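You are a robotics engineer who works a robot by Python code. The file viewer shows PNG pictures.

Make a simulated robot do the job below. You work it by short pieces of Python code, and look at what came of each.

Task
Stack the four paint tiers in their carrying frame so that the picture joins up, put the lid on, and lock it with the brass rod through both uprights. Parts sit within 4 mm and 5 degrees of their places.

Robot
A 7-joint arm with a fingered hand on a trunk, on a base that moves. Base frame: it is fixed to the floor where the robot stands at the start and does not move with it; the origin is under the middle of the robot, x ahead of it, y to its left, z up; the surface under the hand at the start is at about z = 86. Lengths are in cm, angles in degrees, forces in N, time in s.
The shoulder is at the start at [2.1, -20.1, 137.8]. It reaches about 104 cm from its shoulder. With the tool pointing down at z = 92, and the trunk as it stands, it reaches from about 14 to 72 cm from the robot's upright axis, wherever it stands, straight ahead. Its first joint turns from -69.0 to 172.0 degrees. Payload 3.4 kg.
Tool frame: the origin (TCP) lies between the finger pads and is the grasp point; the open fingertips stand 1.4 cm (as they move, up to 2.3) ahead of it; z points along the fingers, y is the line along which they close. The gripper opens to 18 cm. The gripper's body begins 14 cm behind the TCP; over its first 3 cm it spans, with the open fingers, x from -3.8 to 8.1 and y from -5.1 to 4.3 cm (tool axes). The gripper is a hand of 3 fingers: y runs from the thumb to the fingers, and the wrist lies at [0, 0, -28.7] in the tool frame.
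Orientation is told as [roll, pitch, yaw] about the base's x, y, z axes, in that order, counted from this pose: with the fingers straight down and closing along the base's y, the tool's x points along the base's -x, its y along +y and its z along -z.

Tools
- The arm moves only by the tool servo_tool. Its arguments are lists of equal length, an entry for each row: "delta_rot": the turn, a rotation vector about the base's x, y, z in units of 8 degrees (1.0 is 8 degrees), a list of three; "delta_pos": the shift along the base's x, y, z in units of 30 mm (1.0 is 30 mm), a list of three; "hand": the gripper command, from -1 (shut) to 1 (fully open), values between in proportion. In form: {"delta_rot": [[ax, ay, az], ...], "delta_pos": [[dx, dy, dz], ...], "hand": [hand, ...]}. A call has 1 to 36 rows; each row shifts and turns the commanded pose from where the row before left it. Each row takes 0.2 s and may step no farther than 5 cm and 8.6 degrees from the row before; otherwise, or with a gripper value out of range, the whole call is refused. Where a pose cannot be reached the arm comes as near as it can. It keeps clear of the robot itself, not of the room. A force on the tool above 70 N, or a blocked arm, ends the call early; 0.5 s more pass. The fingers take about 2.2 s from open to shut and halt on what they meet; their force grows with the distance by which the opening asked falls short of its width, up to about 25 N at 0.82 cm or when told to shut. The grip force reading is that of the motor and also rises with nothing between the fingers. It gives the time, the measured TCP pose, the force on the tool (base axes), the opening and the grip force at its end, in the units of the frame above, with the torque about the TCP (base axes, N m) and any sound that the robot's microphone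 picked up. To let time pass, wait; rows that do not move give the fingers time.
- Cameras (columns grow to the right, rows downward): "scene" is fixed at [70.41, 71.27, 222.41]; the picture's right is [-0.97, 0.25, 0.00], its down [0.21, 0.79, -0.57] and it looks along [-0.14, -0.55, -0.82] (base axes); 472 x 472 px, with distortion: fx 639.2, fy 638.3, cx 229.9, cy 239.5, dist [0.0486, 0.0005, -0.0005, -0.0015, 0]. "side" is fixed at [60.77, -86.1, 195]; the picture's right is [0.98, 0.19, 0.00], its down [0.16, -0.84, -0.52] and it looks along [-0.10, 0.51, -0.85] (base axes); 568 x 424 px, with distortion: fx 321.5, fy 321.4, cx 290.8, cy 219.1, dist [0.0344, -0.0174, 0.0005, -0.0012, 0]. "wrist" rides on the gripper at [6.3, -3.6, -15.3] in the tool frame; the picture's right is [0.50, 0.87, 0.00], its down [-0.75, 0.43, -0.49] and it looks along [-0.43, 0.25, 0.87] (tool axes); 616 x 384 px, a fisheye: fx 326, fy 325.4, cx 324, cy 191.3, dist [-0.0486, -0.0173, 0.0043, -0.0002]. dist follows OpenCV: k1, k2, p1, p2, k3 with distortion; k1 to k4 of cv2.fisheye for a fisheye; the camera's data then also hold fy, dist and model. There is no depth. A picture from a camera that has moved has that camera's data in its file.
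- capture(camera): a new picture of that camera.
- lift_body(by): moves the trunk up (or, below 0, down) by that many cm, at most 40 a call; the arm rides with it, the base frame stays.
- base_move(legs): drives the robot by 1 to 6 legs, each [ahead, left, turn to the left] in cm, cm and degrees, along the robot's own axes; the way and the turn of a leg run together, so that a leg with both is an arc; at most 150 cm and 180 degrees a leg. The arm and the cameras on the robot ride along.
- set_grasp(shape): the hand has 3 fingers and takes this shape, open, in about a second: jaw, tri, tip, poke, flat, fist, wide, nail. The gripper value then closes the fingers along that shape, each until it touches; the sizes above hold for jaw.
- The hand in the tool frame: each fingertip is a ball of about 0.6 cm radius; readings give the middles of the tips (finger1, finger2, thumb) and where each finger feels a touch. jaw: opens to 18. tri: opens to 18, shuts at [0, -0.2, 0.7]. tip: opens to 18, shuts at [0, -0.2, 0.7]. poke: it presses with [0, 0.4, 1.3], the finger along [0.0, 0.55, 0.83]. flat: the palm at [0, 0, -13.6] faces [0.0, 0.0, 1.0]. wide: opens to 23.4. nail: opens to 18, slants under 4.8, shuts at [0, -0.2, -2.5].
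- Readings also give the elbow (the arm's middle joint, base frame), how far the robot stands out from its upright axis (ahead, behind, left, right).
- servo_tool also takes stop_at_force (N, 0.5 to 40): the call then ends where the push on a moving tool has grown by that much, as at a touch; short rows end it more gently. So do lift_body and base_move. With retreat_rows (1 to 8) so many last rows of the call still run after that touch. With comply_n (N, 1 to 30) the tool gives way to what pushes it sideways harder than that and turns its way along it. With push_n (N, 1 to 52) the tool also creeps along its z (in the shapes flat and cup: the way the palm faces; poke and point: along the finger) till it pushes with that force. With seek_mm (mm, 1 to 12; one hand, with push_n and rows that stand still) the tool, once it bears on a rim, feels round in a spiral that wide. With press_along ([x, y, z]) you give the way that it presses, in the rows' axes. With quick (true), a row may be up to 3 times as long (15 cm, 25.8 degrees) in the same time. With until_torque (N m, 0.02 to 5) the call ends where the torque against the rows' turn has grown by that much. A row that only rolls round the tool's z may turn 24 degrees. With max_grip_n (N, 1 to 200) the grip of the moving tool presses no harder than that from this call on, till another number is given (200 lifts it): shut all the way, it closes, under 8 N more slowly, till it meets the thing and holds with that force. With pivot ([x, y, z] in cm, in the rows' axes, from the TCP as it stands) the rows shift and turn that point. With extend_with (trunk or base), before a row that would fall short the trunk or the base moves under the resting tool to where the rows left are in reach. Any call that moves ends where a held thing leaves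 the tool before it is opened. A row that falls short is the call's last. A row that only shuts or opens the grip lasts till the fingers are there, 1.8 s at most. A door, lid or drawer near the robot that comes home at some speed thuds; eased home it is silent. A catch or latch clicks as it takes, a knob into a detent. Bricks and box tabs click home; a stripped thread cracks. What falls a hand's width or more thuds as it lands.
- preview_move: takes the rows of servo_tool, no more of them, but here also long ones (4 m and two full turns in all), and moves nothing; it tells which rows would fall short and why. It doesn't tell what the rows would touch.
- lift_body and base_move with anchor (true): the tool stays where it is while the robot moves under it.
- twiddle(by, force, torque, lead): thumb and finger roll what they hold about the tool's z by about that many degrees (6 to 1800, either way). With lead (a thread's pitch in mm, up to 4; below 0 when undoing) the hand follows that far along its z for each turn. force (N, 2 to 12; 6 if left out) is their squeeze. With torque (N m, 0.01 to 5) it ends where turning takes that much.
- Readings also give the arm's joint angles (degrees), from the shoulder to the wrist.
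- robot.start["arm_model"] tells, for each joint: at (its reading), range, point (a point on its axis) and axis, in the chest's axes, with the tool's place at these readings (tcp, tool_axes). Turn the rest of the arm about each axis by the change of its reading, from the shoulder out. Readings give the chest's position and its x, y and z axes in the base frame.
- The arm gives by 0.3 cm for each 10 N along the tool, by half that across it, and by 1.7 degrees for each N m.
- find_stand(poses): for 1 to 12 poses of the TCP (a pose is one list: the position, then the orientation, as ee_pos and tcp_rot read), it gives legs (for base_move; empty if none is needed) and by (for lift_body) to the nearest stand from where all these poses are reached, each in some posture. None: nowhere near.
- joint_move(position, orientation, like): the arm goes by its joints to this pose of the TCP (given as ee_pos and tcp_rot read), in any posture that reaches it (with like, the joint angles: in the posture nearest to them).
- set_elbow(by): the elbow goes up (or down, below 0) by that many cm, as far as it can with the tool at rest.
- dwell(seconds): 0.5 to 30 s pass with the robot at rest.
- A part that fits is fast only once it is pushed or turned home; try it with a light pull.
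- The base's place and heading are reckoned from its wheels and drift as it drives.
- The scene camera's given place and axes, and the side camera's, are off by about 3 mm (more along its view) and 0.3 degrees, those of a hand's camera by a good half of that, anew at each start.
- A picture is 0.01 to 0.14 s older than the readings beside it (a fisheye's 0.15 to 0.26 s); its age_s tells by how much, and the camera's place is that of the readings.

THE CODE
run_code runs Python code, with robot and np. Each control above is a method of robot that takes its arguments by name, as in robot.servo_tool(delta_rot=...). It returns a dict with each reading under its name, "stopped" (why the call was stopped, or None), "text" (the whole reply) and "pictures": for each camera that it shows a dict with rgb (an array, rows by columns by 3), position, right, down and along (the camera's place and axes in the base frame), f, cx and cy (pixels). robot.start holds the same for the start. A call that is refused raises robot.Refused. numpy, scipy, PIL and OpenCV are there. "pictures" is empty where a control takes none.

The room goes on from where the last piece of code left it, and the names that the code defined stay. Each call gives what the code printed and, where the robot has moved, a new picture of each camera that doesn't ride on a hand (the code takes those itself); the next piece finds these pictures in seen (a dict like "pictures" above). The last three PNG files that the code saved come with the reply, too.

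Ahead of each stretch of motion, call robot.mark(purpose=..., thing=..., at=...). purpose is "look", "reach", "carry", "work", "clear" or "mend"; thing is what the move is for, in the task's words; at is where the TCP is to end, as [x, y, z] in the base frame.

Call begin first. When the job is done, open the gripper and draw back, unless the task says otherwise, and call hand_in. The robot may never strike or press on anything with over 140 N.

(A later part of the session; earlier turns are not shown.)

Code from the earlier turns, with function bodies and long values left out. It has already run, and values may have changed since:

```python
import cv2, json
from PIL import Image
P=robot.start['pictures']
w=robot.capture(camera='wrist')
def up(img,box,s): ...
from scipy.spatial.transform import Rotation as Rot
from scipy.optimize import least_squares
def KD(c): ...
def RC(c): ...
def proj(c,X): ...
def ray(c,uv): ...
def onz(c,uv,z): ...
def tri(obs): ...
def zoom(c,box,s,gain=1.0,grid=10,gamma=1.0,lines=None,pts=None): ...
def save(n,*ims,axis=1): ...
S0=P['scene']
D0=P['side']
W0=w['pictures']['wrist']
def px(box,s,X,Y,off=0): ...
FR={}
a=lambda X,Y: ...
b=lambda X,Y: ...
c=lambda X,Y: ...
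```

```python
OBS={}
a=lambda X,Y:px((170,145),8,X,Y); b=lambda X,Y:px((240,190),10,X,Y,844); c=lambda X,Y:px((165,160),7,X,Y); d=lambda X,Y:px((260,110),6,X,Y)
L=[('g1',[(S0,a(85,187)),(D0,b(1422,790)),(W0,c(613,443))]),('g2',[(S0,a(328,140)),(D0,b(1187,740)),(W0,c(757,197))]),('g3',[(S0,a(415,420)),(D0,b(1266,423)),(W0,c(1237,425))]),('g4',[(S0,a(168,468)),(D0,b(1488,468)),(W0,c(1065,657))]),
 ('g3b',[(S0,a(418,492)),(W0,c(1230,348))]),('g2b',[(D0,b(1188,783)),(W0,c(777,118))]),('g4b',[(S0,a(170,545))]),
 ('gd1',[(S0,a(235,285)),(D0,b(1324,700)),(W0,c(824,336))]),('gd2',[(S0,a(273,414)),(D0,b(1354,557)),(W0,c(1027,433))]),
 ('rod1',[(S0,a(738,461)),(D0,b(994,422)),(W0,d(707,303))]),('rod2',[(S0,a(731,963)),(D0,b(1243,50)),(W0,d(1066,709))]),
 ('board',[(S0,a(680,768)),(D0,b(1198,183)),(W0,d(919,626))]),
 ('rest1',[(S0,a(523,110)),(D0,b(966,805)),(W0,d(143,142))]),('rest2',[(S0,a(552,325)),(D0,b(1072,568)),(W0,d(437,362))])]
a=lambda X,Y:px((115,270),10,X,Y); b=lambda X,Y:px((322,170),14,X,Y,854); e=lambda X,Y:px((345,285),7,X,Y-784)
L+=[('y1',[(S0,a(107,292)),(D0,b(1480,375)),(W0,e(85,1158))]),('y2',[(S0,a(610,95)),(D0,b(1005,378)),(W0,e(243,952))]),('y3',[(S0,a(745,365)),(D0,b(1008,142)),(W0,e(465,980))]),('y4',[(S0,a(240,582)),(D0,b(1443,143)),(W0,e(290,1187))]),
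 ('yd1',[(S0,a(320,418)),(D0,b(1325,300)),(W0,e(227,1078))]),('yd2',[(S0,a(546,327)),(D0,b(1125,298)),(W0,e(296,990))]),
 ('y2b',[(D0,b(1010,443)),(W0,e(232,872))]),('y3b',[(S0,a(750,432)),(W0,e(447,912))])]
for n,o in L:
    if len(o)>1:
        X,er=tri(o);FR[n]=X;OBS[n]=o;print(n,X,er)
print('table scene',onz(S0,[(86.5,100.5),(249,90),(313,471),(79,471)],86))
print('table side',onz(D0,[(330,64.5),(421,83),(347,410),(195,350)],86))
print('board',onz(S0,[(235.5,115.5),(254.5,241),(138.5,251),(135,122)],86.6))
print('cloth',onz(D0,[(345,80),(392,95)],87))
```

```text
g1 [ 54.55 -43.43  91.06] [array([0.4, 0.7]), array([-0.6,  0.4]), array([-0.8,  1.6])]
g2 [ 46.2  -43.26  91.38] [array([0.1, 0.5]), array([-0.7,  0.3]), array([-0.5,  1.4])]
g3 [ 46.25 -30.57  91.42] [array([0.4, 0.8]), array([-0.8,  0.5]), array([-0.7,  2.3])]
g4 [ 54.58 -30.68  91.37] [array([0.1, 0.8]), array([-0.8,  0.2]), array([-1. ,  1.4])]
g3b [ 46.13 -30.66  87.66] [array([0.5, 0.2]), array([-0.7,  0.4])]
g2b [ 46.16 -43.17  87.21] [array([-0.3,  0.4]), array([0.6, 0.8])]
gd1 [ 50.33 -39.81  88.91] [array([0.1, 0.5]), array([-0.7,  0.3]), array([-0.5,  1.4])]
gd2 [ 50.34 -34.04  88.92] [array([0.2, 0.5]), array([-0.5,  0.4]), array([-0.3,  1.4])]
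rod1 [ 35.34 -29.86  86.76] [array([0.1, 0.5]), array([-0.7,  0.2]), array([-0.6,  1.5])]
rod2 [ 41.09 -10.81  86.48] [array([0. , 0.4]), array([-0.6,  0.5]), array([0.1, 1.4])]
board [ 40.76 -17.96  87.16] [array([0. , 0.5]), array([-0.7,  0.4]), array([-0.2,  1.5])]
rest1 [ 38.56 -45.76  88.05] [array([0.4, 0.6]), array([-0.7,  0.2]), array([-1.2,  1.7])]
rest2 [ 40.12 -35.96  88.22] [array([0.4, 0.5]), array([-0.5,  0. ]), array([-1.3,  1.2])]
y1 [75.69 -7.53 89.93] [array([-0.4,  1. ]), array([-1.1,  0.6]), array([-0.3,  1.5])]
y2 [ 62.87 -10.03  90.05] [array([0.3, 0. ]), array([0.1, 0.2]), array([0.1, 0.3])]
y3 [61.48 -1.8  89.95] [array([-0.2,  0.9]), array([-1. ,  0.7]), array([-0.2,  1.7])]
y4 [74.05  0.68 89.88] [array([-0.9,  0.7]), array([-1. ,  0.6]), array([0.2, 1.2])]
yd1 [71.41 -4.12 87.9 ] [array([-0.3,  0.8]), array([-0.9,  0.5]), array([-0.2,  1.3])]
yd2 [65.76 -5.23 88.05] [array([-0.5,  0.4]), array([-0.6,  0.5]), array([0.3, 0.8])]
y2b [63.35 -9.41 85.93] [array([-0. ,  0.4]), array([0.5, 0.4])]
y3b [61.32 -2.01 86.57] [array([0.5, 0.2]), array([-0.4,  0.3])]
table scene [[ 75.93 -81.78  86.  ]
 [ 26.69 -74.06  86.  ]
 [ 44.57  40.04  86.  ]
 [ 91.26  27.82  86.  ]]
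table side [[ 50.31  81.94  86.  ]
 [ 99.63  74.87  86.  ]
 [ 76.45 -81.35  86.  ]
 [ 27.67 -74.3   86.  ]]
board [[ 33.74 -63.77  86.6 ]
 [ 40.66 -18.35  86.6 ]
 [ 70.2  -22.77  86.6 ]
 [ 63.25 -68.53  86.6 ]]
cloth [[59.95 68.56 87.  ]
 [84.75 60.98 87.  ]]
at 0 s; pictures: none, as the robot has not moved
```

```python
AM=robot.start['arm_model']
JP=np.array(AM['point']);JA=np.array(AM['axis']);JA/=np.linalg.norm(JA,axis=1)[:,None];Q0=np.array(AM['at']);QR=np.array(AM['range'])
T0p=np.array(AM['tcp']);T0R=np.array(AM['tool_axes']).T
def fk(q,full=False):
    R=np.eye(3);t=np.zeros(3);pts=[];axs=[]
    for i in range(7):
        pts.append(R@JP[i]+t);axs.append(R@JA[i])
        Ri=Rot.from_rotvec(JA[i]*np.radians(q[i]-Q0[i])).as_matrix()
        t=t+R@(JP[i]-Ri@JP[i]);R=R@Ri
    if full: return R@T0p+t,R@T0R,np.array(pts),np.array(axs)
    return R@T0p+t,R@T0R
RD=np.diag([-1.,1,-1])
def rpy2R(r): return Rot.from_euler('xyz',r,degrees=True).as_matrix()@RD
def R2rpy(R): return Rot.from_matrix(R@RD).as_euler('xyz',degrees=True)
def Rz(a): return Rot.from_euler('z',a,degrees=True).as_matrix()
def pinchR(ydir,tilt,pitch=0):
    # tool y heads along ydir (deg); wrist leans toward -y (thumb side) by tilt
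    return Rz(ydir-90)@Rot.from_euler('y',pitch,degrees=True).as_matrix()@Rot.from_euler('x',tilt,degrees=True).as_matrix()@RD
print(pinchR(90,15))
print(np.array(robot.start['chest position'])+np.array(robot.start['chest axes']).T@T0p)
save('a.png',zoom(S0,(235,0,345,95),9,gamma=.8),zoom(D0,(120,110,250,275),6,gamma=.8))
for nm,X in [('scene',S0),('side',D0)]:
    R=rpy2R(robot.start['tcp_rot']);p=np.array(robot.start['ee_pos'])
    print(nm,proj(X,p+np.array(robot.start['fingertips'])@R.T))
print(proj(W0,p+np.array(robot.start['fingertips'])@R.T))
save('b.png',zoom(W0,(0,0,616,384),3,grid=20,pts=p+np.array(robot.start['fingertips'])@R.T))
```

```text
[[-1.    0.    0.  ]
 [ 0.    0.97  0.26]
 [ 0.    0.26 -0.97]]
[ 27.03 -44.25 121.02]
scene [[322.56  69.91]
 [255.84  81.91]
 [271.94  37.37]]
side [[176.36 196.6 ]
 [232.69 206.06]
 [185.75 246.48]]
[[477.06  86.77]
 [323.33 287.02]
 [166.8   86.1 ]]
at 0 s; pictures: a.png, b.png
```

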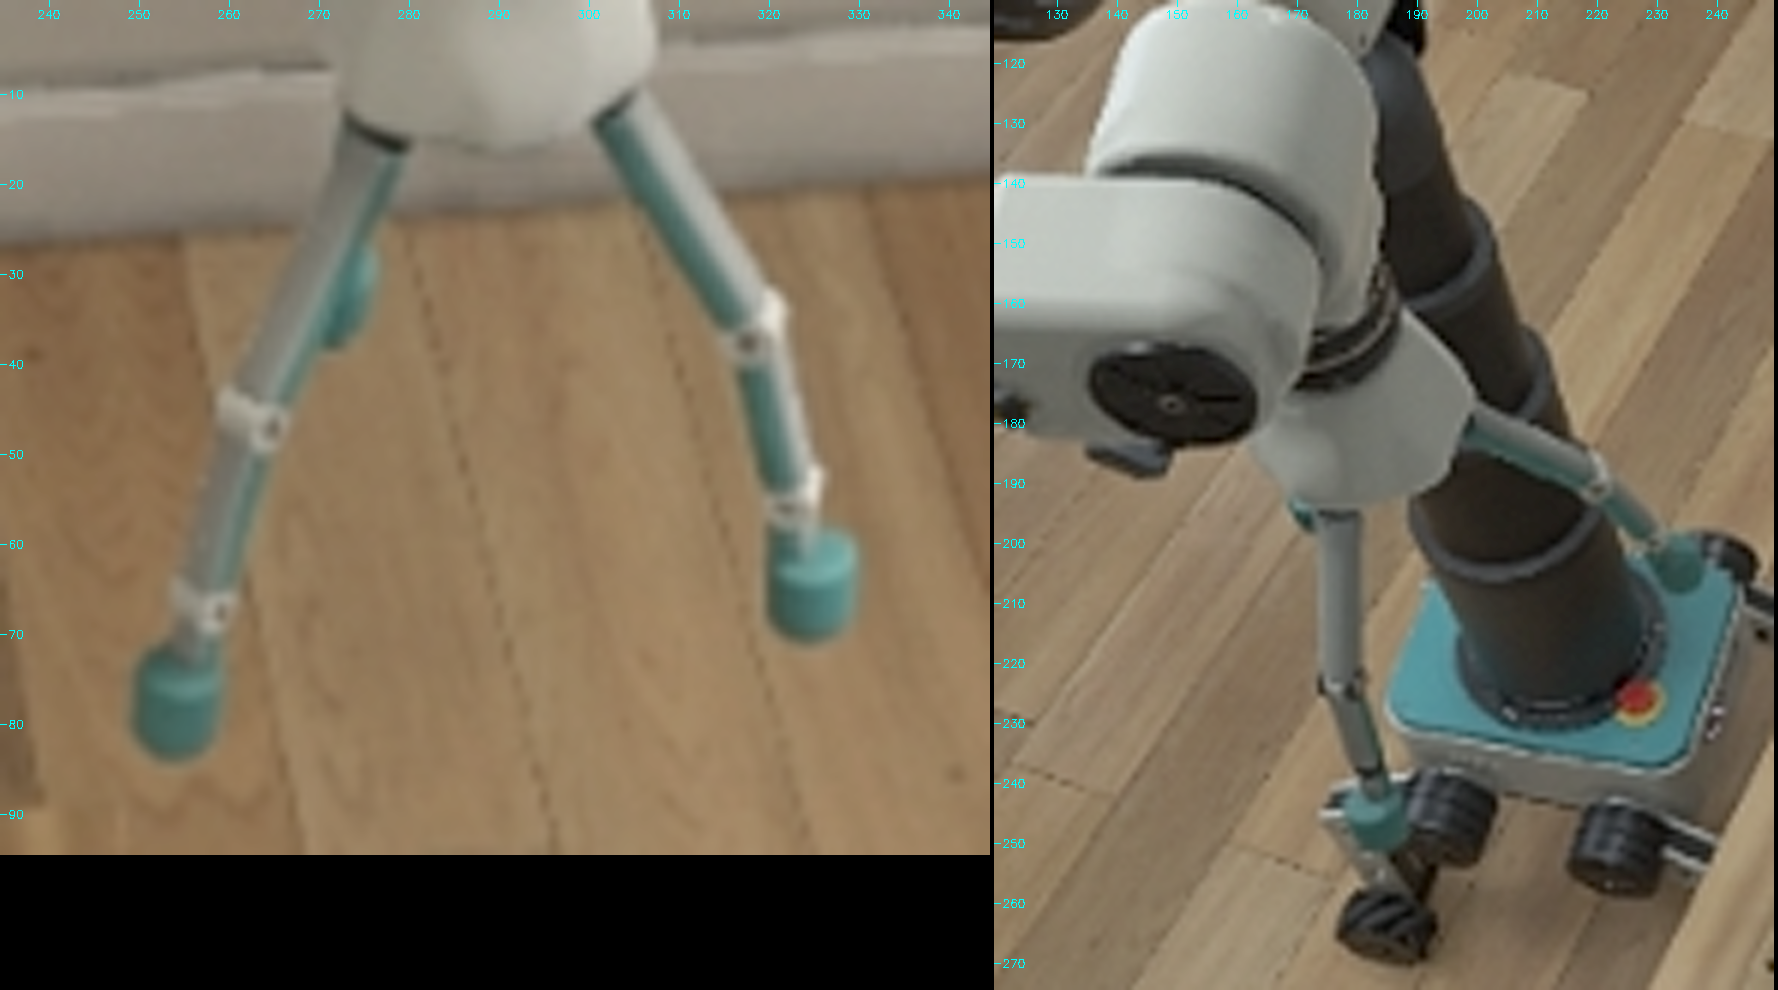

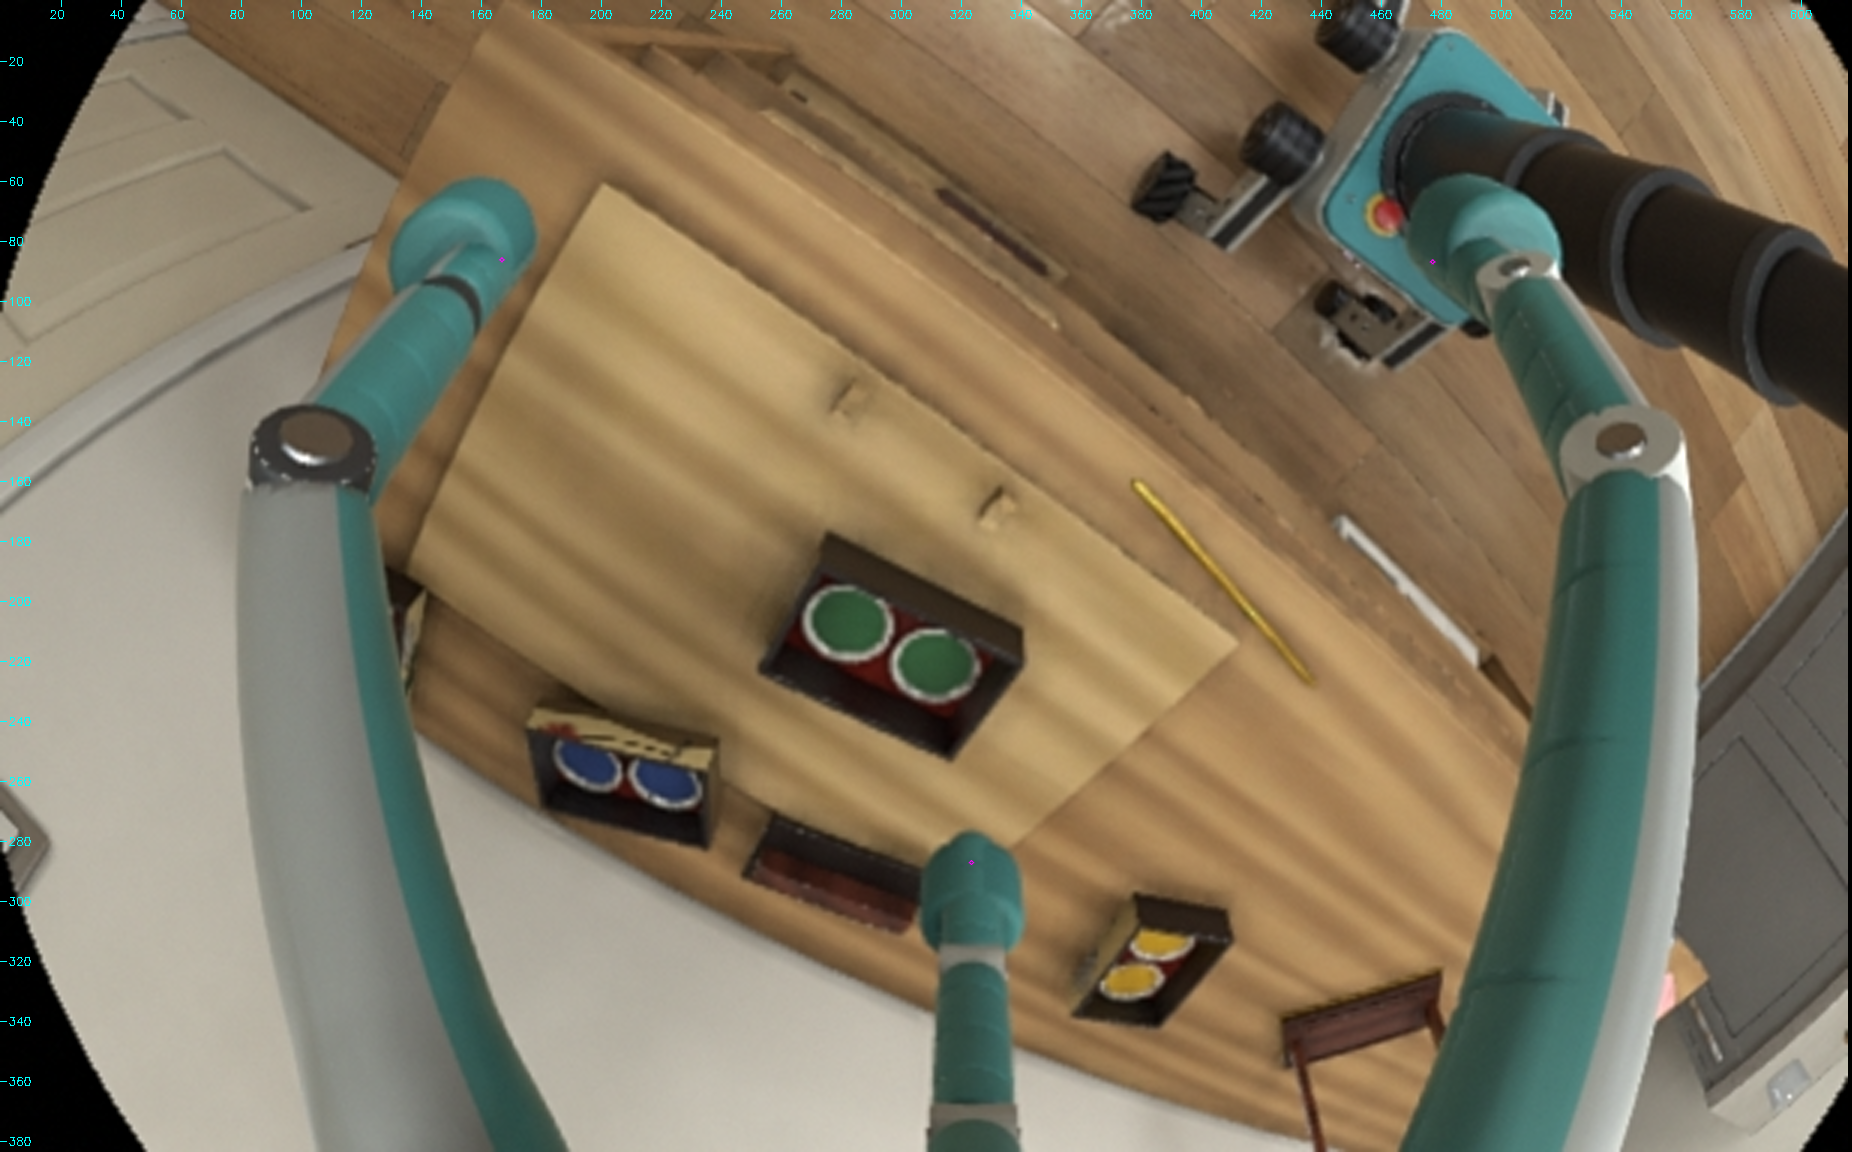

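```python
def ik(p,R,q0,chest,CR,w=0.02,qref=None):
    pl=CR.T@(np.array(p)-chest);Rl=CR.T@R
    qref=q0 if qref is None else qref
    def f(q):
        t,Rr=fk(q)
        return np.r_[t-pl,30*Rot.from_matrix(Rr@Rl.T).as_rotvec(),w*(q-qref)/10]
    s=least_squares(f,np.clip(q0,QR[:,0]+1,QR[:,1]-1),bounds=(QR[:,0],QR[:,1]),xtol=1e-4,ftol=1e-4,max_nfev=60)
    return s.x,np.linalg.norm(s.fun[:6])
POS={'blue':([65.6,-49.3,89.3],pinchR(19,15)),'frame0':([67,21,90],pinchR(45.5,15)),'pre':([58,12,103],pinchR(45.5,15)),'frame3':([67,21,102],pinchR(45.5,15)),
 'yellow':([69.3,-8.6,88.7],pinchR(101,15)),'green':([54.4,-37,90],pinchR(180,15)),'red':([70.2,-65.6,88.6],pinchR(272,15)),'lid':([71.9,-30.6,89],pinchR(4,20)),'lidF':([69.8,23.9,104],pinchR(45.5,35)),
 'rod':([38.2,-20.3,86.6],pinchR(-17,0)),'rod2':([38.2,-20.3,86.6],pinchR(163,0)),'rodF':([57,37,104],pinchR(45.5,0)),'rodF2':([57,37,104],pinchR(225.5,0))}
def survey(dx,dy,h,dz,q0=Q0):
    print('stand',dx,dy,h,dz)
    ch=np.array([dx,dy,137.77+dz])+Rz(h)@np.array([.23,-.78,0]);CR=Rz(h)
    for n,(p,R) in POS.items():
        best=None
        for j7 in (-120,0,120):
            qq=q0.copy();qq[6]=j7
            q,e=ik(p,R,qq,ch,CR)
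            if best is None or e<best[1]-.05: best=(q,e)
        q,e=best
        el=ch+CR@fk(q,True)[2][3]
        print('  %-7s'%n,np.round(q).astype(int),'err %.1f'%e,'elbow',np.round(el))
survey(7,0,0,-8)
survey(7,0,-8,-8)
r=robot.find_stand(poses=[list(map(float,p))+list(map(float,R2rpy(R))) for n,(p,R) in POS.items() if n not in('rod2','rodF2')]);print(r['text'])
# base extents
print(onz(S0,[(336,452),(447,421),(303,372),(341,317)],5)); print(onz(W0,[(389,62)],5),onz(D0,[(185,263)],5))
print('cab front', onz(W0,[(330,100),(470,215)],86))
```

```text
stand 7 0 0 -8
  blue    [-56 141 -14  86  13  24 108] err 0.0 elbow [ 35. -45. 144.]
  frame0  [  72   -1  -78   59 -115   76 -167] err 0.0 elbow [ 46. -16. 119.]
  pre     [  78   16  -72   93 -108   91 -153] err 0.0 elbow [ 46. -28. 123.]
  frame3  [  81   -1  -74   62 -109   85 -166] err 0.0 elbow [ 47. -17. 125.]
  yellow  [  63   28  -61   63 -103   87  107] err 0.0 elbow [ 41. -36. 115.]
  green   [-58 147   1  85 -31  52  -2] err 0.0 elbow [ 38. -41. 145.]
  red     [  73   46  -68   22 -116   76 -116] err 0.0 elbow [ 37. -46. 123.]
  lid     [  58   53  -61   83 -116   71 -158] err 0.0 elbow [ 31. -49. 118.]
  lidF    [  77    6  -72   76 -119   69 -159] err 0.0 elbow [ 47. -21. 122.]
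  rod     [  40   62  -59  129 -115   92 -103] err 0.0 elbow [ 24. -53. 116.]
  rod2    [-61 140  26 128 -99  42  96] err 0.0 elbow [ 37. -44. 142.]
  rodF    [-66 147  71 131  89 -41  55] err 31.6 elbow [ 41. -38. 143.]
  rodF2   [-66 147  67 111 -69  41  23] err 32.5 elbow [ 41. -38. 143.]
stand 7 0 -8 -8
  blue    [-62 147  -4  78   6  28 116] err 0.0 elbow [ 33. -45. 142.]
  frame0  [  75  -11  -83   51 -110   73 -172] err 0.0 elbow [ 43. -15. 120.]
  pre     [  80    7  -74   87 -107   90 -157] err 0.0 elbow [ 44. -27. 124.]
  frame3  [  83  -11  -76   54 -108   83 -171] err 0.0 elbow [ 44. -15. 126.]
  yellow  [  66   17  -65   55 -103   87  103] err 0.0 elbow [ 40. -34. 116.]
  green   [  63   47  -65   74 -104  104   16] err 0.0 elbow [ 28. -50. 118.]
  red     [ 73  27 -66  21  55 -77  75] err 0.1 elbow [ 39. -39. 121.]
  lid     [  62   42  -64   77 -117   72 -162] err 0.0 elbow [ 30. -48. 117.]
  lidF    [  78   -3  -73   70 -117   67 -163] err 0.0 elbow [ 44. -20. 123.]
  rod     [  46   53  -63  124 -116   95 -107] err 0.0 elbow [ 21. -52. 114.]
  rod2    [-64 147  31 123 -94  42  90] err 0.0 elbow [ 34. -44. 142.]
  rodF    [-66 147  72 136  86 -38  53] err 36.1 elbow [ 35. -43. 143.]
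  rodF2   [-66 147  68 116 -69  37  19] err 37.1 elbow [ 35. -43. 143.]
legs: [[7.5, 0.0, 0.0], [0.0, 0.0, 15.0]]
by: -10.0
[[ 19.77  17.57   5.  ]
 [-20.77  16.97   5.  ]
 [ 21.5  -12.23   5.  ]
 [  0.43 -29.88   5.  ]]
[[ 19.74 -18.77   5.  ]] [[-21.07 -17.57   5.  ]]
cab front [[ 30.39 -41.83  86.  ]
 [ 35.17  -6.28  86.  ]]
at 0 s; pictures: scene, side
```

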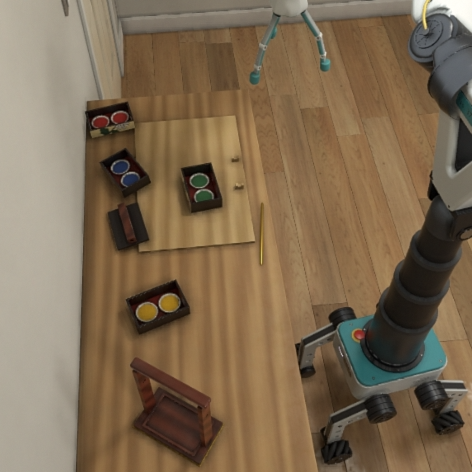

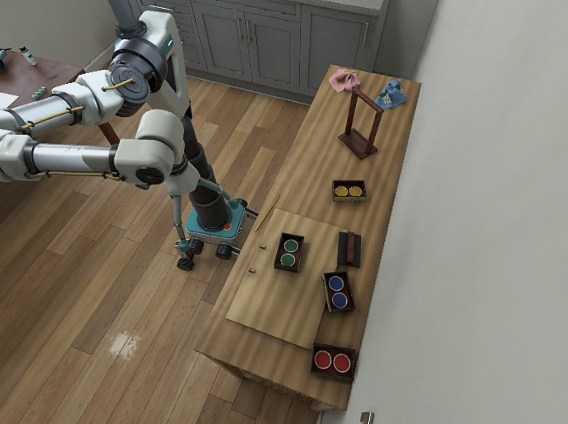

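```python
def tiR(n,tilt,pitch=0):  # thumb inside; n = heading of the picture side; wrist leans toward n
    return pinchR(n,-tilt,pitch)
POS={'blue':([65.6,-49.3,89.3],tiR(199,15)),'frame0':([67,21,90],tiR(225.5,15)),'pre':([58,12,103],tiR(225.5,15)),'frame3':([67,21,102],tiR(225.5,24)),
 'yellow':([69.3,-8.6,88.7],tiR(281,24)),'green':([54.4,-37,90],tiR(0,15)),'red':([70.2,-65.6,88.6],tiR(92,15)),'redp':([70.2,-65.6,88.6],tiR(92,15,-10)),'lid':([71.9,-30.6,89],pinchR(4,20)),'lidF':([67.8,21.9,104],pinchR(45.5,25)),
 'rod':([38.2,-20.3,86.6],pinchR(-17,0)),'rodF':([57,37,104],pinchR(45.5,20))}
def survey(dx,dy,h,dz,q0):
    print('stand',dx,dy,h,dz)
    ch=np.array([dx,dy,137.77+dz])+Rz(h)@np.array([.23,-.78,0]);CR=Rz(h)
    for n,(p,R) in POS.items():
        best=None
        for j7 in (-120,0,120):
            qq=np.array(q0,float);qq[6]=j7
            q,e=ik(p,R,qq,ch,CR,w=.01)
            if best is None or e<best[1]-.05: best=(q,e)
        q,e=best
        el=ch+CR@fk(q,True)[2][3]
        print('  %-7s'%n,np.round(q).astype(int),'err %.1f'%e,'elbow',np.round(el))
survey(6,0,0,-12,[75,55,-60,70,-85,85,0])
survey(6,-4,-4,-12,[75,55,-60,70,-85,85,0])
# wall: skirting / wall edge
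save('a.png',zoom(S0,(40,0,170,140),7,gamma=.8),zoom(D0,(290,300,420,424),7,gamma=.8))
```

```text
stand 6 0 0 -12
  blue    [ 61  69 -64  71 -93  72 -20] err 0.0 elbow [ 23. -55. 120.]
  frame0  [  77   -1  -79   58 -110   78   12] err 0.0 elbow [ 46. -16. 118.]
  pre     [  83   15  -72   90 -103   92   26] err 0.0 elbow [ 46. -27. 122.]
  frame3  [  83    5  -73   71 -110   80   18] err 0.0 elbow [ 47. -20. 122.]
  yellow  [ 68  31 -68  59 -87  83 -78] err 0.0 elbow [ 41. -38. 114.]
  green   [  70   59  -74   79  -94  101 -161] err 0.0 elbow [ 29. -52. 119.]
  red     [  79   45  -75   20 -112   78   63] err 0.0 elbow [ 37. -45. 121.]
  redp    [  71   58  -67   42 -113   73   74] err 0.0 elbow [ 30. -51. 120.]
  lid     [  70   55  -73   82 -109   70 -157] err 0.0 elbow [ 32. -50. 118.]
  lidF    [  87    4  -77   69 -105   77 -162] err 0.0 elbow [ 47. -20. 125.]
  rod     [  60   65  -75  129 -107   88 -100] err 0.0 elbow [ 25. -54. 117.]
  rodF    [  93  -18  -83   56 -101   79 -151] err 0.0 elbow [ 44.  -5. 128.]
stand 6 -4 -4 -12
  blue    [ 64  62 -64  73 -98  74 -15] err 0.0 elbow [ 23. -58. 118.]
  frame0  [  75  -13  -74   46 -116   78    7] err 0.0 elbow [ 43. -15. 117.]
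  pre     [  86    6  -76   83 -103   89   26] err 0.0 elbow [ 45. -28. 124.]
  frame3  [  85   -6  -77   61 -107   77   16] err 0.0 elbow [ 45. -20. 124.]
  yellow  [ 70  22 -70  55 -89  83 -77] err 0.0 elbow [ 41. -38. 114.]
  green   [  72   51  -76   79  -95  102 -157] err 0.0 elbow [ 30. -54. 119.]
  red     [  79   41  -75   26 -114   81   70] err 0.0 elbow [ 36. -49. 121.]
  redp    [  72   52  -67   46 -116   75   79] err 0.0 elbow [ 30. -54. 119.]
  lid     [  72   46  -75   81 -111   71 -153] err 0.0 elbow [ 33. -52. 118.]
  lidF    [  89   -7  -79   59 -104   75 -164] err 0.0 elbow [ 45. -19. 126.]
  rod     [  62   53  -76  127 -108   92  -96] err 0.0 elbow [ 28. -54. 115.]
  rodF    [  97  -23  -89   53  -93   71 -152] err 2.8 elbow [ 42.  -9. 130.]
at 0 s; pictures: a.png
```

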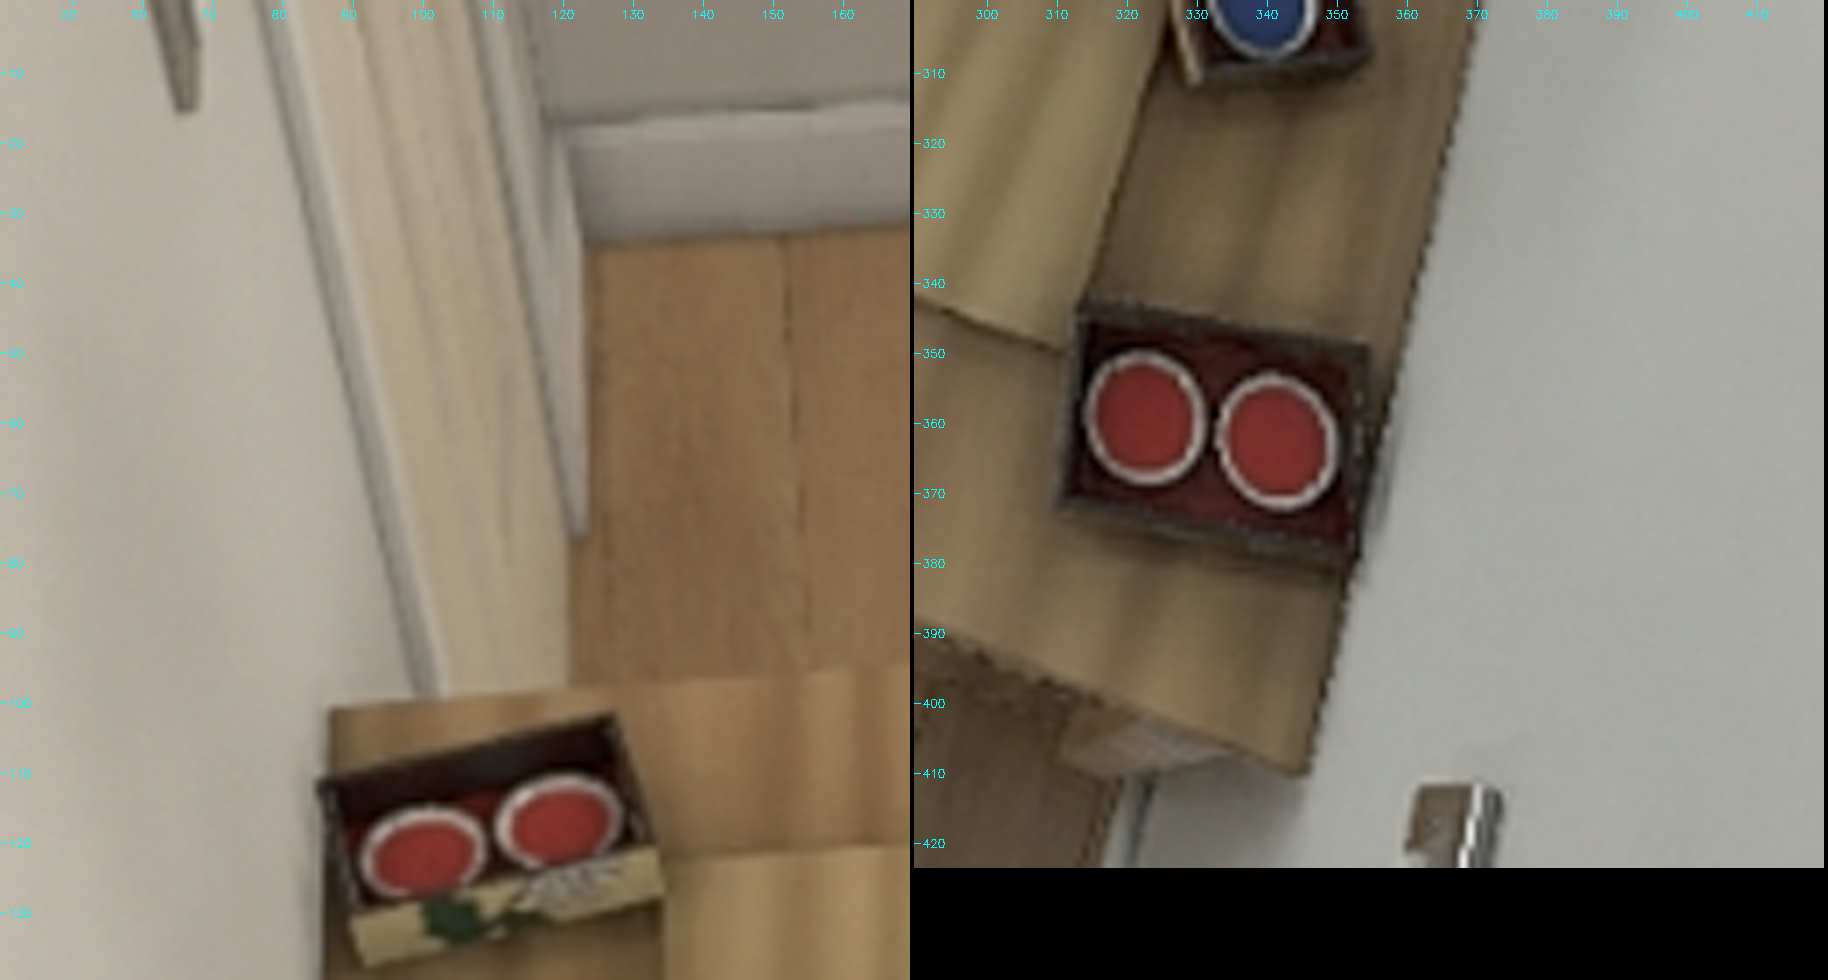

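```python
ST={}
def rec(r,show=True):
    ST['r']=r;ST['p']=np.array(r['ee_pos'],float);ST['R']=rpy2R(r['tcp_rot']);ST['q']=np.array(r['joint angles'])
    if show:
        print('t',r['time_s'],'stop',r['stopped'],'p',r['ee_pos'],'rpy',r['tcp_rot'],'F',r['contact_force'],'T',r['ft_torque'],'w',r['width'],'g',r['grip_force'])
        print('  tips',r['fingertips'],'q',r['joint angles'],'elbow',r['elbow'])
        ex={k:v for k,v in r.items() if k not in robot.start and k not in('pictures','text')}
        if ex: print('  ',ex)
    return r
CAP={}
def wcap(name):
    c=robot.capture(camera='wrist')['pictures']['wrist'];c=dict(c);c['tp']=ST['p'].copy();c['tR']=ST['R'].copy();c['tips']=np.array(ST['r']['fingertips']);CAP[name]=c;return c
rec(robot.start,False);CAP['start']=dict(W0,tp=ST['p'].copy(),tR=ST['R'].copy())
robot.mark(purpose='reach',thing='blue paint tier (bottom of the picture)',at=[65.6,-49.3,89.3])
r=rec(robot.base_move(legs=[[5.5,0,0]]));print(r['text'])
r=rec(robot.lift_body(by=-12));print(r['text'])
c=wcap('s1');save('a.png',zoom(c,(0,0,616,384),2.5,grid=20))
```

```text
t 1.3 stop None p [32.65, -45.06, 120.75] rpy [0.0, 0.2, 0.1] F [-0.7, 0.1, -0.8] T [0.03, 0.03, 0.01] w 18.0 g 0.1
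  tips [[8.25, 4.85, 0.71], [-8.28, 4.82, 0.72], [-0.02, -9.65, 0.64]] q [43.3, 117.5, -39.3, 121.1, -69.7, 86.0, 102.1] elbow [-1.46, -54.89, 150.91]
time_s: 1.3
ee_pos: [32.65, -45.06, 120.75]
tcp_rot: [0.0, 0.2, 0.1]
contact_force: [-0.7, 0.1, -0.8]
ft_torque: [0.03, 0.03, 0.01]
width: 18.0
grip_force: 0.1
shape: jaw
fingertips: [[8.25, 4.85, 0.71], [-8.28, 4.82, 0.72], [-0.02, -9.65, 0.64]]
joint angles: [43.3, 117.5, -39.3, 121.1, -69.7, 86.0, 102.1]
elbow: [-1.46, -54.89, 150.91]
trunk travel left (down, up): [-48.4, 5.9]
robot x, y, heading: [5.39, 0.02, -0.1]
stands out: [36.3, 27.5, 23.7, 63.5]
chest position: [5.69, -0.85, 137.88]
chest axes: [[1.0, 0.0018, -0.0034], [-0.0017, 1.0, 0.006], [0.0034, -0.006, 1.0]]
t 3.3 stop None p [32.57, -44.96, 108.69] rpy [0.0, 0.2, 0.1] F [0.3, 0.2, 0.4] T [0.01, 0.02, -0.03] w 18.0 g 0.1
  tips [[8.25, 4.85, 0.71], [-8.28, 4.82, 0.72], [-0.02, -9.65, 0.64]] q [34.2, 128.8, -38.3, 122.5, -62.2, 74.3, 95.5] elbow [-1.63, -51.41, 145.98]
time_s: 3.3
ee_pos: [32.57, -44.96, 108.69]
tcp_rot: [0.0, 0.2, 0.1]
contact_force: [0.3, 0.2, 0.4]
ft_torque: [0.01, 0.02, -0.03]
width: 18.0
grip_force: 0.1
shape: jaw
fingertips: [[8.25, 4.85, 0.71], [-8.28, 4.82, 0.72], [-0.02, -9.65, 0.64]]
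joint angles: [34.2, 128.8, -38.3, 122.5, -62.2, 74.3, 95.5]
elbow: [-1.63, -51.41, 145.98]
trunk travel left (down, up): [-36.4, 17.9]
robot x, y, heading: [5.39, 0.02, -0.1]
stands out: [36.3, 27.5, 23.8, 60.3]
chest position: [6.52, -0.73, 125.66]
chest axes: [[0.9995, 0.0018, -0.03], [-0.0016, 1.0, 0.0057], [0.03, -0.0056, 0.9995]]
at 3 s; pictures: scene, side, a.png
```

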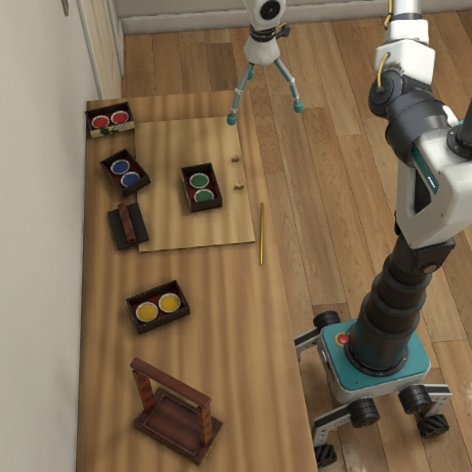

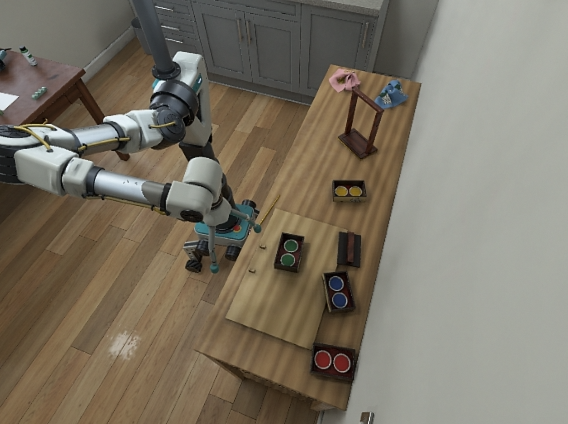

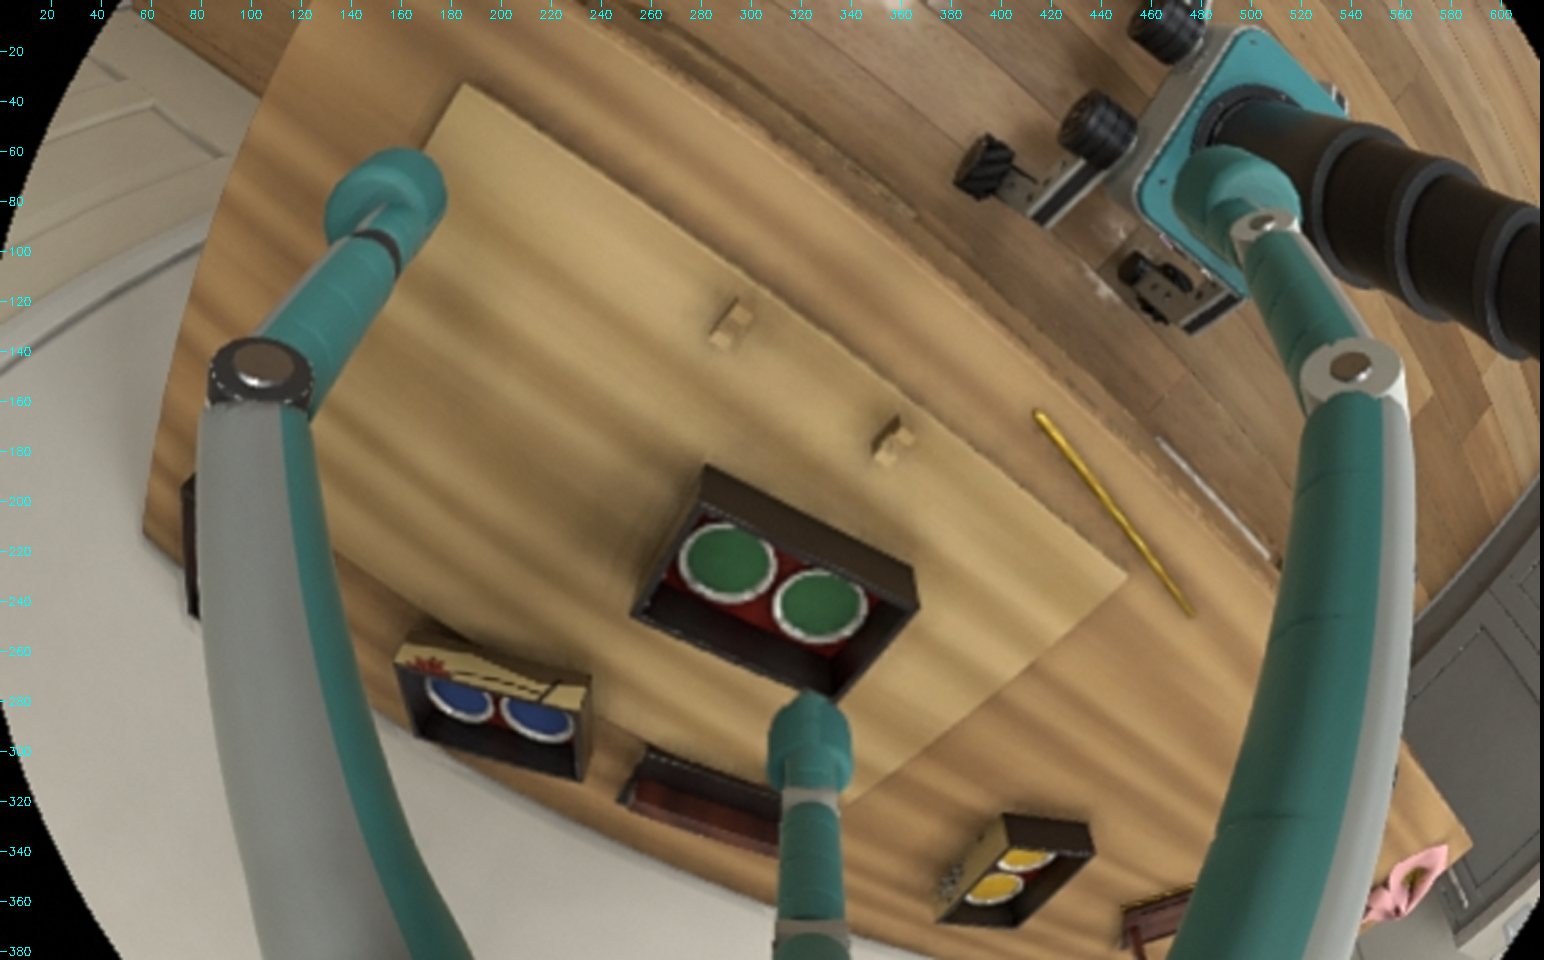

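```python
from scipy.ndimage import map_coordinates, gaussian_filter
def pose2RT(v): return Rot.from_euler('xyz',v[3:6],degrees=True).as_matrix(),np.array(v[:3],float)
def boxedges(lo,hi):
    E=[]
    for ax in range(3):
        o=[i for i in range(3) if i!=ax]
        for s0 in (0,1):
            for s1 in (0,1):
                a=np.zeros(3);a[o[0]]=(lo,hi)[s0][o[0]];a[o[1]]=(lo,hi)[s1][o[1]];b=a.copy();a[ax]=lo[ax];b[ax]=hi[ax]
                n0=np.zeros(3);n0[o[0]]=2*s0-1;n1=np.zeros(3);n1[o[1]]=2*s1-1
                E.append((a,b,n0,n1))
    return E
def fingermask(c):
    if 'fm' in c: return c['fm']
    im=c['rgb'];h=cv2.cvtColor(im,cv2.COLOR_RGB2HSV)
    m=((h[...,0]>78)&(h[...,0]<98)&(h[...,1]>50)&(h[...,2]>35)).astype(np.uint8)
    m=cv2.morphologyEx(m,cv2.MORPH_OPEN,np.ones((3,3),np.uint8))
    c['fm']=cv2.dilate(m,np.ones((9,9),np.uint8))>0
    return c['fm']
def occl(C,X,boxes):
    hid=np.zeros(len(X),bool)
    for R,t,lo,hi in boxes:
        o=(C-t)@R;d=(X-C)@R;d=np.where(abs(d)<1e-9,1e-9,d)
        t0=(np.array(lo)-o)/d;t1=(np.array(hi)-o)/d
        tn=np.minimum(t0,t1).max(1);tf=np.maximum(t0,t1).min(1)
        hid|=(tn<tf)&(tn<1)&(tf>0)
    return hid
def search(c,uv,nrm,k,pol=0):
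    if 'sm' not in c: c['sm']=np.stack([gaussian_filter(c['rgb'][...,i].astype(float),.6) for i in range(3)],-1)
    s=np.arange(-k-1,k+1.01,.25);pts=uv[:,None,:]+s[None,:,None]*nrm[:,None,:];tg=np.c_[-nrm[:,1],nrm[:,0]]
    v=0
    for o in(-1,0,1):
        pp=pts+o*tg[:,None,:]
        v=v+np.stack([map_coordinates(c['sm'][...,i],[pp[...,1],pp[...,0]],order=1,mode='nearest') for i in range(3)],-1)/3
    dv=v[:,4:]-v[:,:-4];ss=s[2:-2]
    g=np.linalg.norm(dv,axis=2)
    if np.any(pol): g=np.where((dv.sum(2)*np.reshape(pol,(-1,1))>0)|(np.reshape(pol,(-1,1))==0),g,0)
    i=np.argmax(g*np.exp(-.5*(ss/(1.3*k))**2),1);ar=np.arange(len(i))
    off=np.zeros(len(i))
    for j in ar:
        a_=max(i[j]-4,0);b_=min(i[j]+5,len(ss));m=a_+np.argmax(g[j,a_:b_]);a_=max(m-4,0);b_=min(m+5,len(ss))
        w_=np.maximum(g[j,a_:b_]-.6*g[j,m],0)+1e-9;off[j]=(w_*ss[a_:b_]).sum()/w_.sum()
    return off,g[ar,i]
def fit(model,x0,free,cams,ks=(5,3,2,2),gmin=14,prior=None,verbose=True,masks=None):
    # model(x,c)->(pts,tangents,vis,pol); fixed number of samples
    x=np.array(x0,float);free=list(free)
    for k in ks:
        D=[]
        for ci,c in enumerate(cams):
            X,Tg,vis,pol=model(x,c);uv=proj(c,X);t2=proj(c,X+.05*Tg)-uv;ln=np.linalg.norm(t2,axis=1);t2/=ln[:,None]+1e-12;nr=np.c_[-t2[:,1],t2[:,0]]
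            H,Wd=c['rgb'].shape[:2];ok=vis&(uv[:,0]>4)&(uv[:,0]<Wd-5)&(uv[:,1]>4)&(uv[:,1]<H-5)
            ii=np.clip(uv.round().astype(int),0,[Wd-1,H-1]);ok&=~fingermask(c)[ii[:,1],ii[:,0]]
            if 'xm' in c: ok&=~c['xm'][ii[:,1],ii[:,0]]
            idx=np.where(ok)[0]
            if len(idx)==0: continue
            # pol: 3D outward vector (toward the brighter side) or zeros
            pv=proj(c,X[idx]+.05*pol[idx])-uv[idx];sg=np.sign((pv*nr[idx]).sum(1))*(np.linalg.norm(pol[idx],axis=1)>0)
            off,g=search(c,uv[idx],nr[idx],k,sg);m=g>gmin
            D.append((c,idx[m],uv[idx[m]]+off[m,None]*nr[idx[m]],nr[idx[m]]))
        def f(z):
            y=x.copy();y[free]=z;res=[((proj(c,model(y,c,False)[0][idx])-q)*n).sum(1) for c,idx,q,n in D if len(idx)]
            if prior: res.append(np.array([(y[i]-m_)/s_ for i,(m_,s_) in prior.items()]))
            return np.concatenate(res)
        s=least_squares(f,x[free],loss='soft_l1' if k>2 else 'cauchy',f_scale=.5,diff_step=None,x_scale=1.0);x[free]=s.x
    if verbose: print('fit',np.round(x,2),'n',len(s.fun),'med',round(float(np.median(abs(s.fun))),2))
    ST['D']=D
    return x
def showfit(model,x,c,s=4,pad=15,gamma=.7,box=None):
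    X,_,vis,_=model(x,c);uv=proj(c,X);H,Wd=c['rgb'].shape[:2]
    if box is None:
        lo=np.clip(uv.min(0)-pad,0,[Wd,H]).astype(int);hi=np.clip(uv.max(0)+pad,0,[Wd,H]).astype(int);box=(lo[0],lo[1],hi[0],hi[1])
    im=zoom(c,box,s,gamma=gamma,grid=20)
    for q in uv[vis]: cv2.circle(im,(int(((q[0]-box[0]+.5)*s-.5)*16),int(((q[1]-box[1]+.5)*s-.5)*16)),18,(0,255,0),-1,cv2.LINE_AA,4)
    return im
# tier: origin at rim centre, +x along the long side, picture on -y. x=[pose6,L,W,H,dishdx,dishr,dishz]
US=np.linspace(.08,.92,12)
def tiermodel(x,c,full=True,bottom=True,occ=()):
    R,t=pose2RT(x);L,Wd,H,dx,dr,dz=x[6:12];C=(c['position']-t)@R
    X=[];Tg=[];V=[];Po=[]
    for a_,b_,n0,n1 in boxedges([-L/2,-Wd/2,-H],[L/2,Wd/2,0]):
        p=a_+US[:,None]*(b_-a_);X.append(p)
        if full:
            Tg.append(np.tile((b_-a_)/np.linalg.norm(b_-a_),(len(US),1)))
            f0=(C-a_)@n0>0;f1=(C-a_)@n1>0;sil=f0!=f1;pic=(n0[1]<0 and f0) or (n1[1]<0 and f1)
            isb=a_[2]<-.1 and b_[2]<-.1
            if pic and n1[2]>0 and f1: V.append(np.ones(len(US),bool));Po.append(np.tile([0,0,-1.],(len(US),1)))
            else: V.append(np.full(len(US),sil and not pic and (bottom or not isb)));Po.append(np.tile(n0+n1,(len(US),1)))
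    an=np.linspace(0,2*np.pi,28,endpoint=False);rad=np.c_[np.cos(an),np.sin(an),0*an]
    for sx in(-1,1):
        p=rad*dr+[sx*dx,0,-dz];X.append(p)
        if full:
            Tg.append(np.c_[-np.sin(an),np.cos(an),0*an]);Po.append(-rad)
            k=(0-p[:,2])/(C[2]-p[:,2]);q=p+k[:,None]*(C-p);V.append((abs(q[:,0])<L/2-.7)&(abs(q[:,1])<Wd/2-.7)&(abs(p[:,0])>.7))
    X=np.concatenate(X)@R.T+t
    if not full: return (X,)
    V=np.concatenate(V)
    if len(occ): V&=~occl(c['position'],X,occ)
    return X,np.concatenate(Tg)@R.T,V,np.concatenate(Po)@R.T
DIM=[12.8,8.4,3.5,2.87,2.65,2.2]
S0=dict(S0);D0=dict(D0)
G=fit(tiermodel,[50.4,-37,91.2,0,0,90]+DIM,range(12),[CAP['start'],CAP['s1'],S0,D0])
G2=fit(tiermodel,G,[0,1,2,5,6,7,8,9,10,11],[CAP['start'],CAP['s1']])
save('a.png',showfit(tiermodel,G2,CAP['s1'],6),showfit(tiermodel,G2,CAP['start'],7))
B=fit(tiermodel,[69.5,-47.9,90.2,-5,3,-70.5]+list(G[6:]),range(6),[CAP['start'],CAP['s1'],S0,D0])
Y=fit(tiermodel,[68.5,-4.7,89.9,0,0,11]+list(G[6:]),range(6),[CAP['start'],CAP['s1'],S0,D0])
RE=fit(tiermodel,[70.3,-69.6,89.8,0,0,182.5]+list(G[6:]),range(6),[S0,D0])
def panel(x,c,s=60):
    R,t=pose2RT(x);u,v=np.meshgrid(np.arange(-7,7,1/s),np.arange(.4,-4.2,-1/s))
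    uv=proj(c,np.c_[u.ravel(),np.full(u.size,-x[7]/2),v.ravel()]@R.T+t).astype(np.float32)
    im=cv2.remap(c['rgb'],uv[:,0].reshape(u.shape),uv[:,1].reshape(u.shape),cv2.INTER_CUBIC)
    return (255*(im/255)**.7).astype(np.uint8)
save('b.png',panel(Y,D0),panel(Y,CAP['s1']),panel(RE,S0),panel(B,CAP['s1']),panel(B,CAP['start']),axis=0)
```

```text
fit [ 50.39 -36.94  91.16   2.07   0.15  89.41  12.84   8.36   3.89   2.91   2.66   2.41] n 370 med 0.38
fit [ 50.1  -37.06  91.5    2.07   0.15  89.38  12.7    8.37   3.74   2.86   2.65   2.37] n 180 med 0.24
fit [ 69.5  -47.97  90.51  -0.52   3.4  -69.96  12.84   8.36   3.89   2.91   2.66   2.41] n 330 med 0.44
fit [68.52 -4.87 90.17  1.84  1.06 10.26 12.84  8.36  3.89  2.91  2.66  2.41] n 344 med 0.45
fit [ 70.49 -69.38  90.55   5.85  -2.75 181.77  12.84   8.36   3.89   2.91   2.66   2.41] n 178 med 0.33
at 3 s; pictures: a.png, b.png
```

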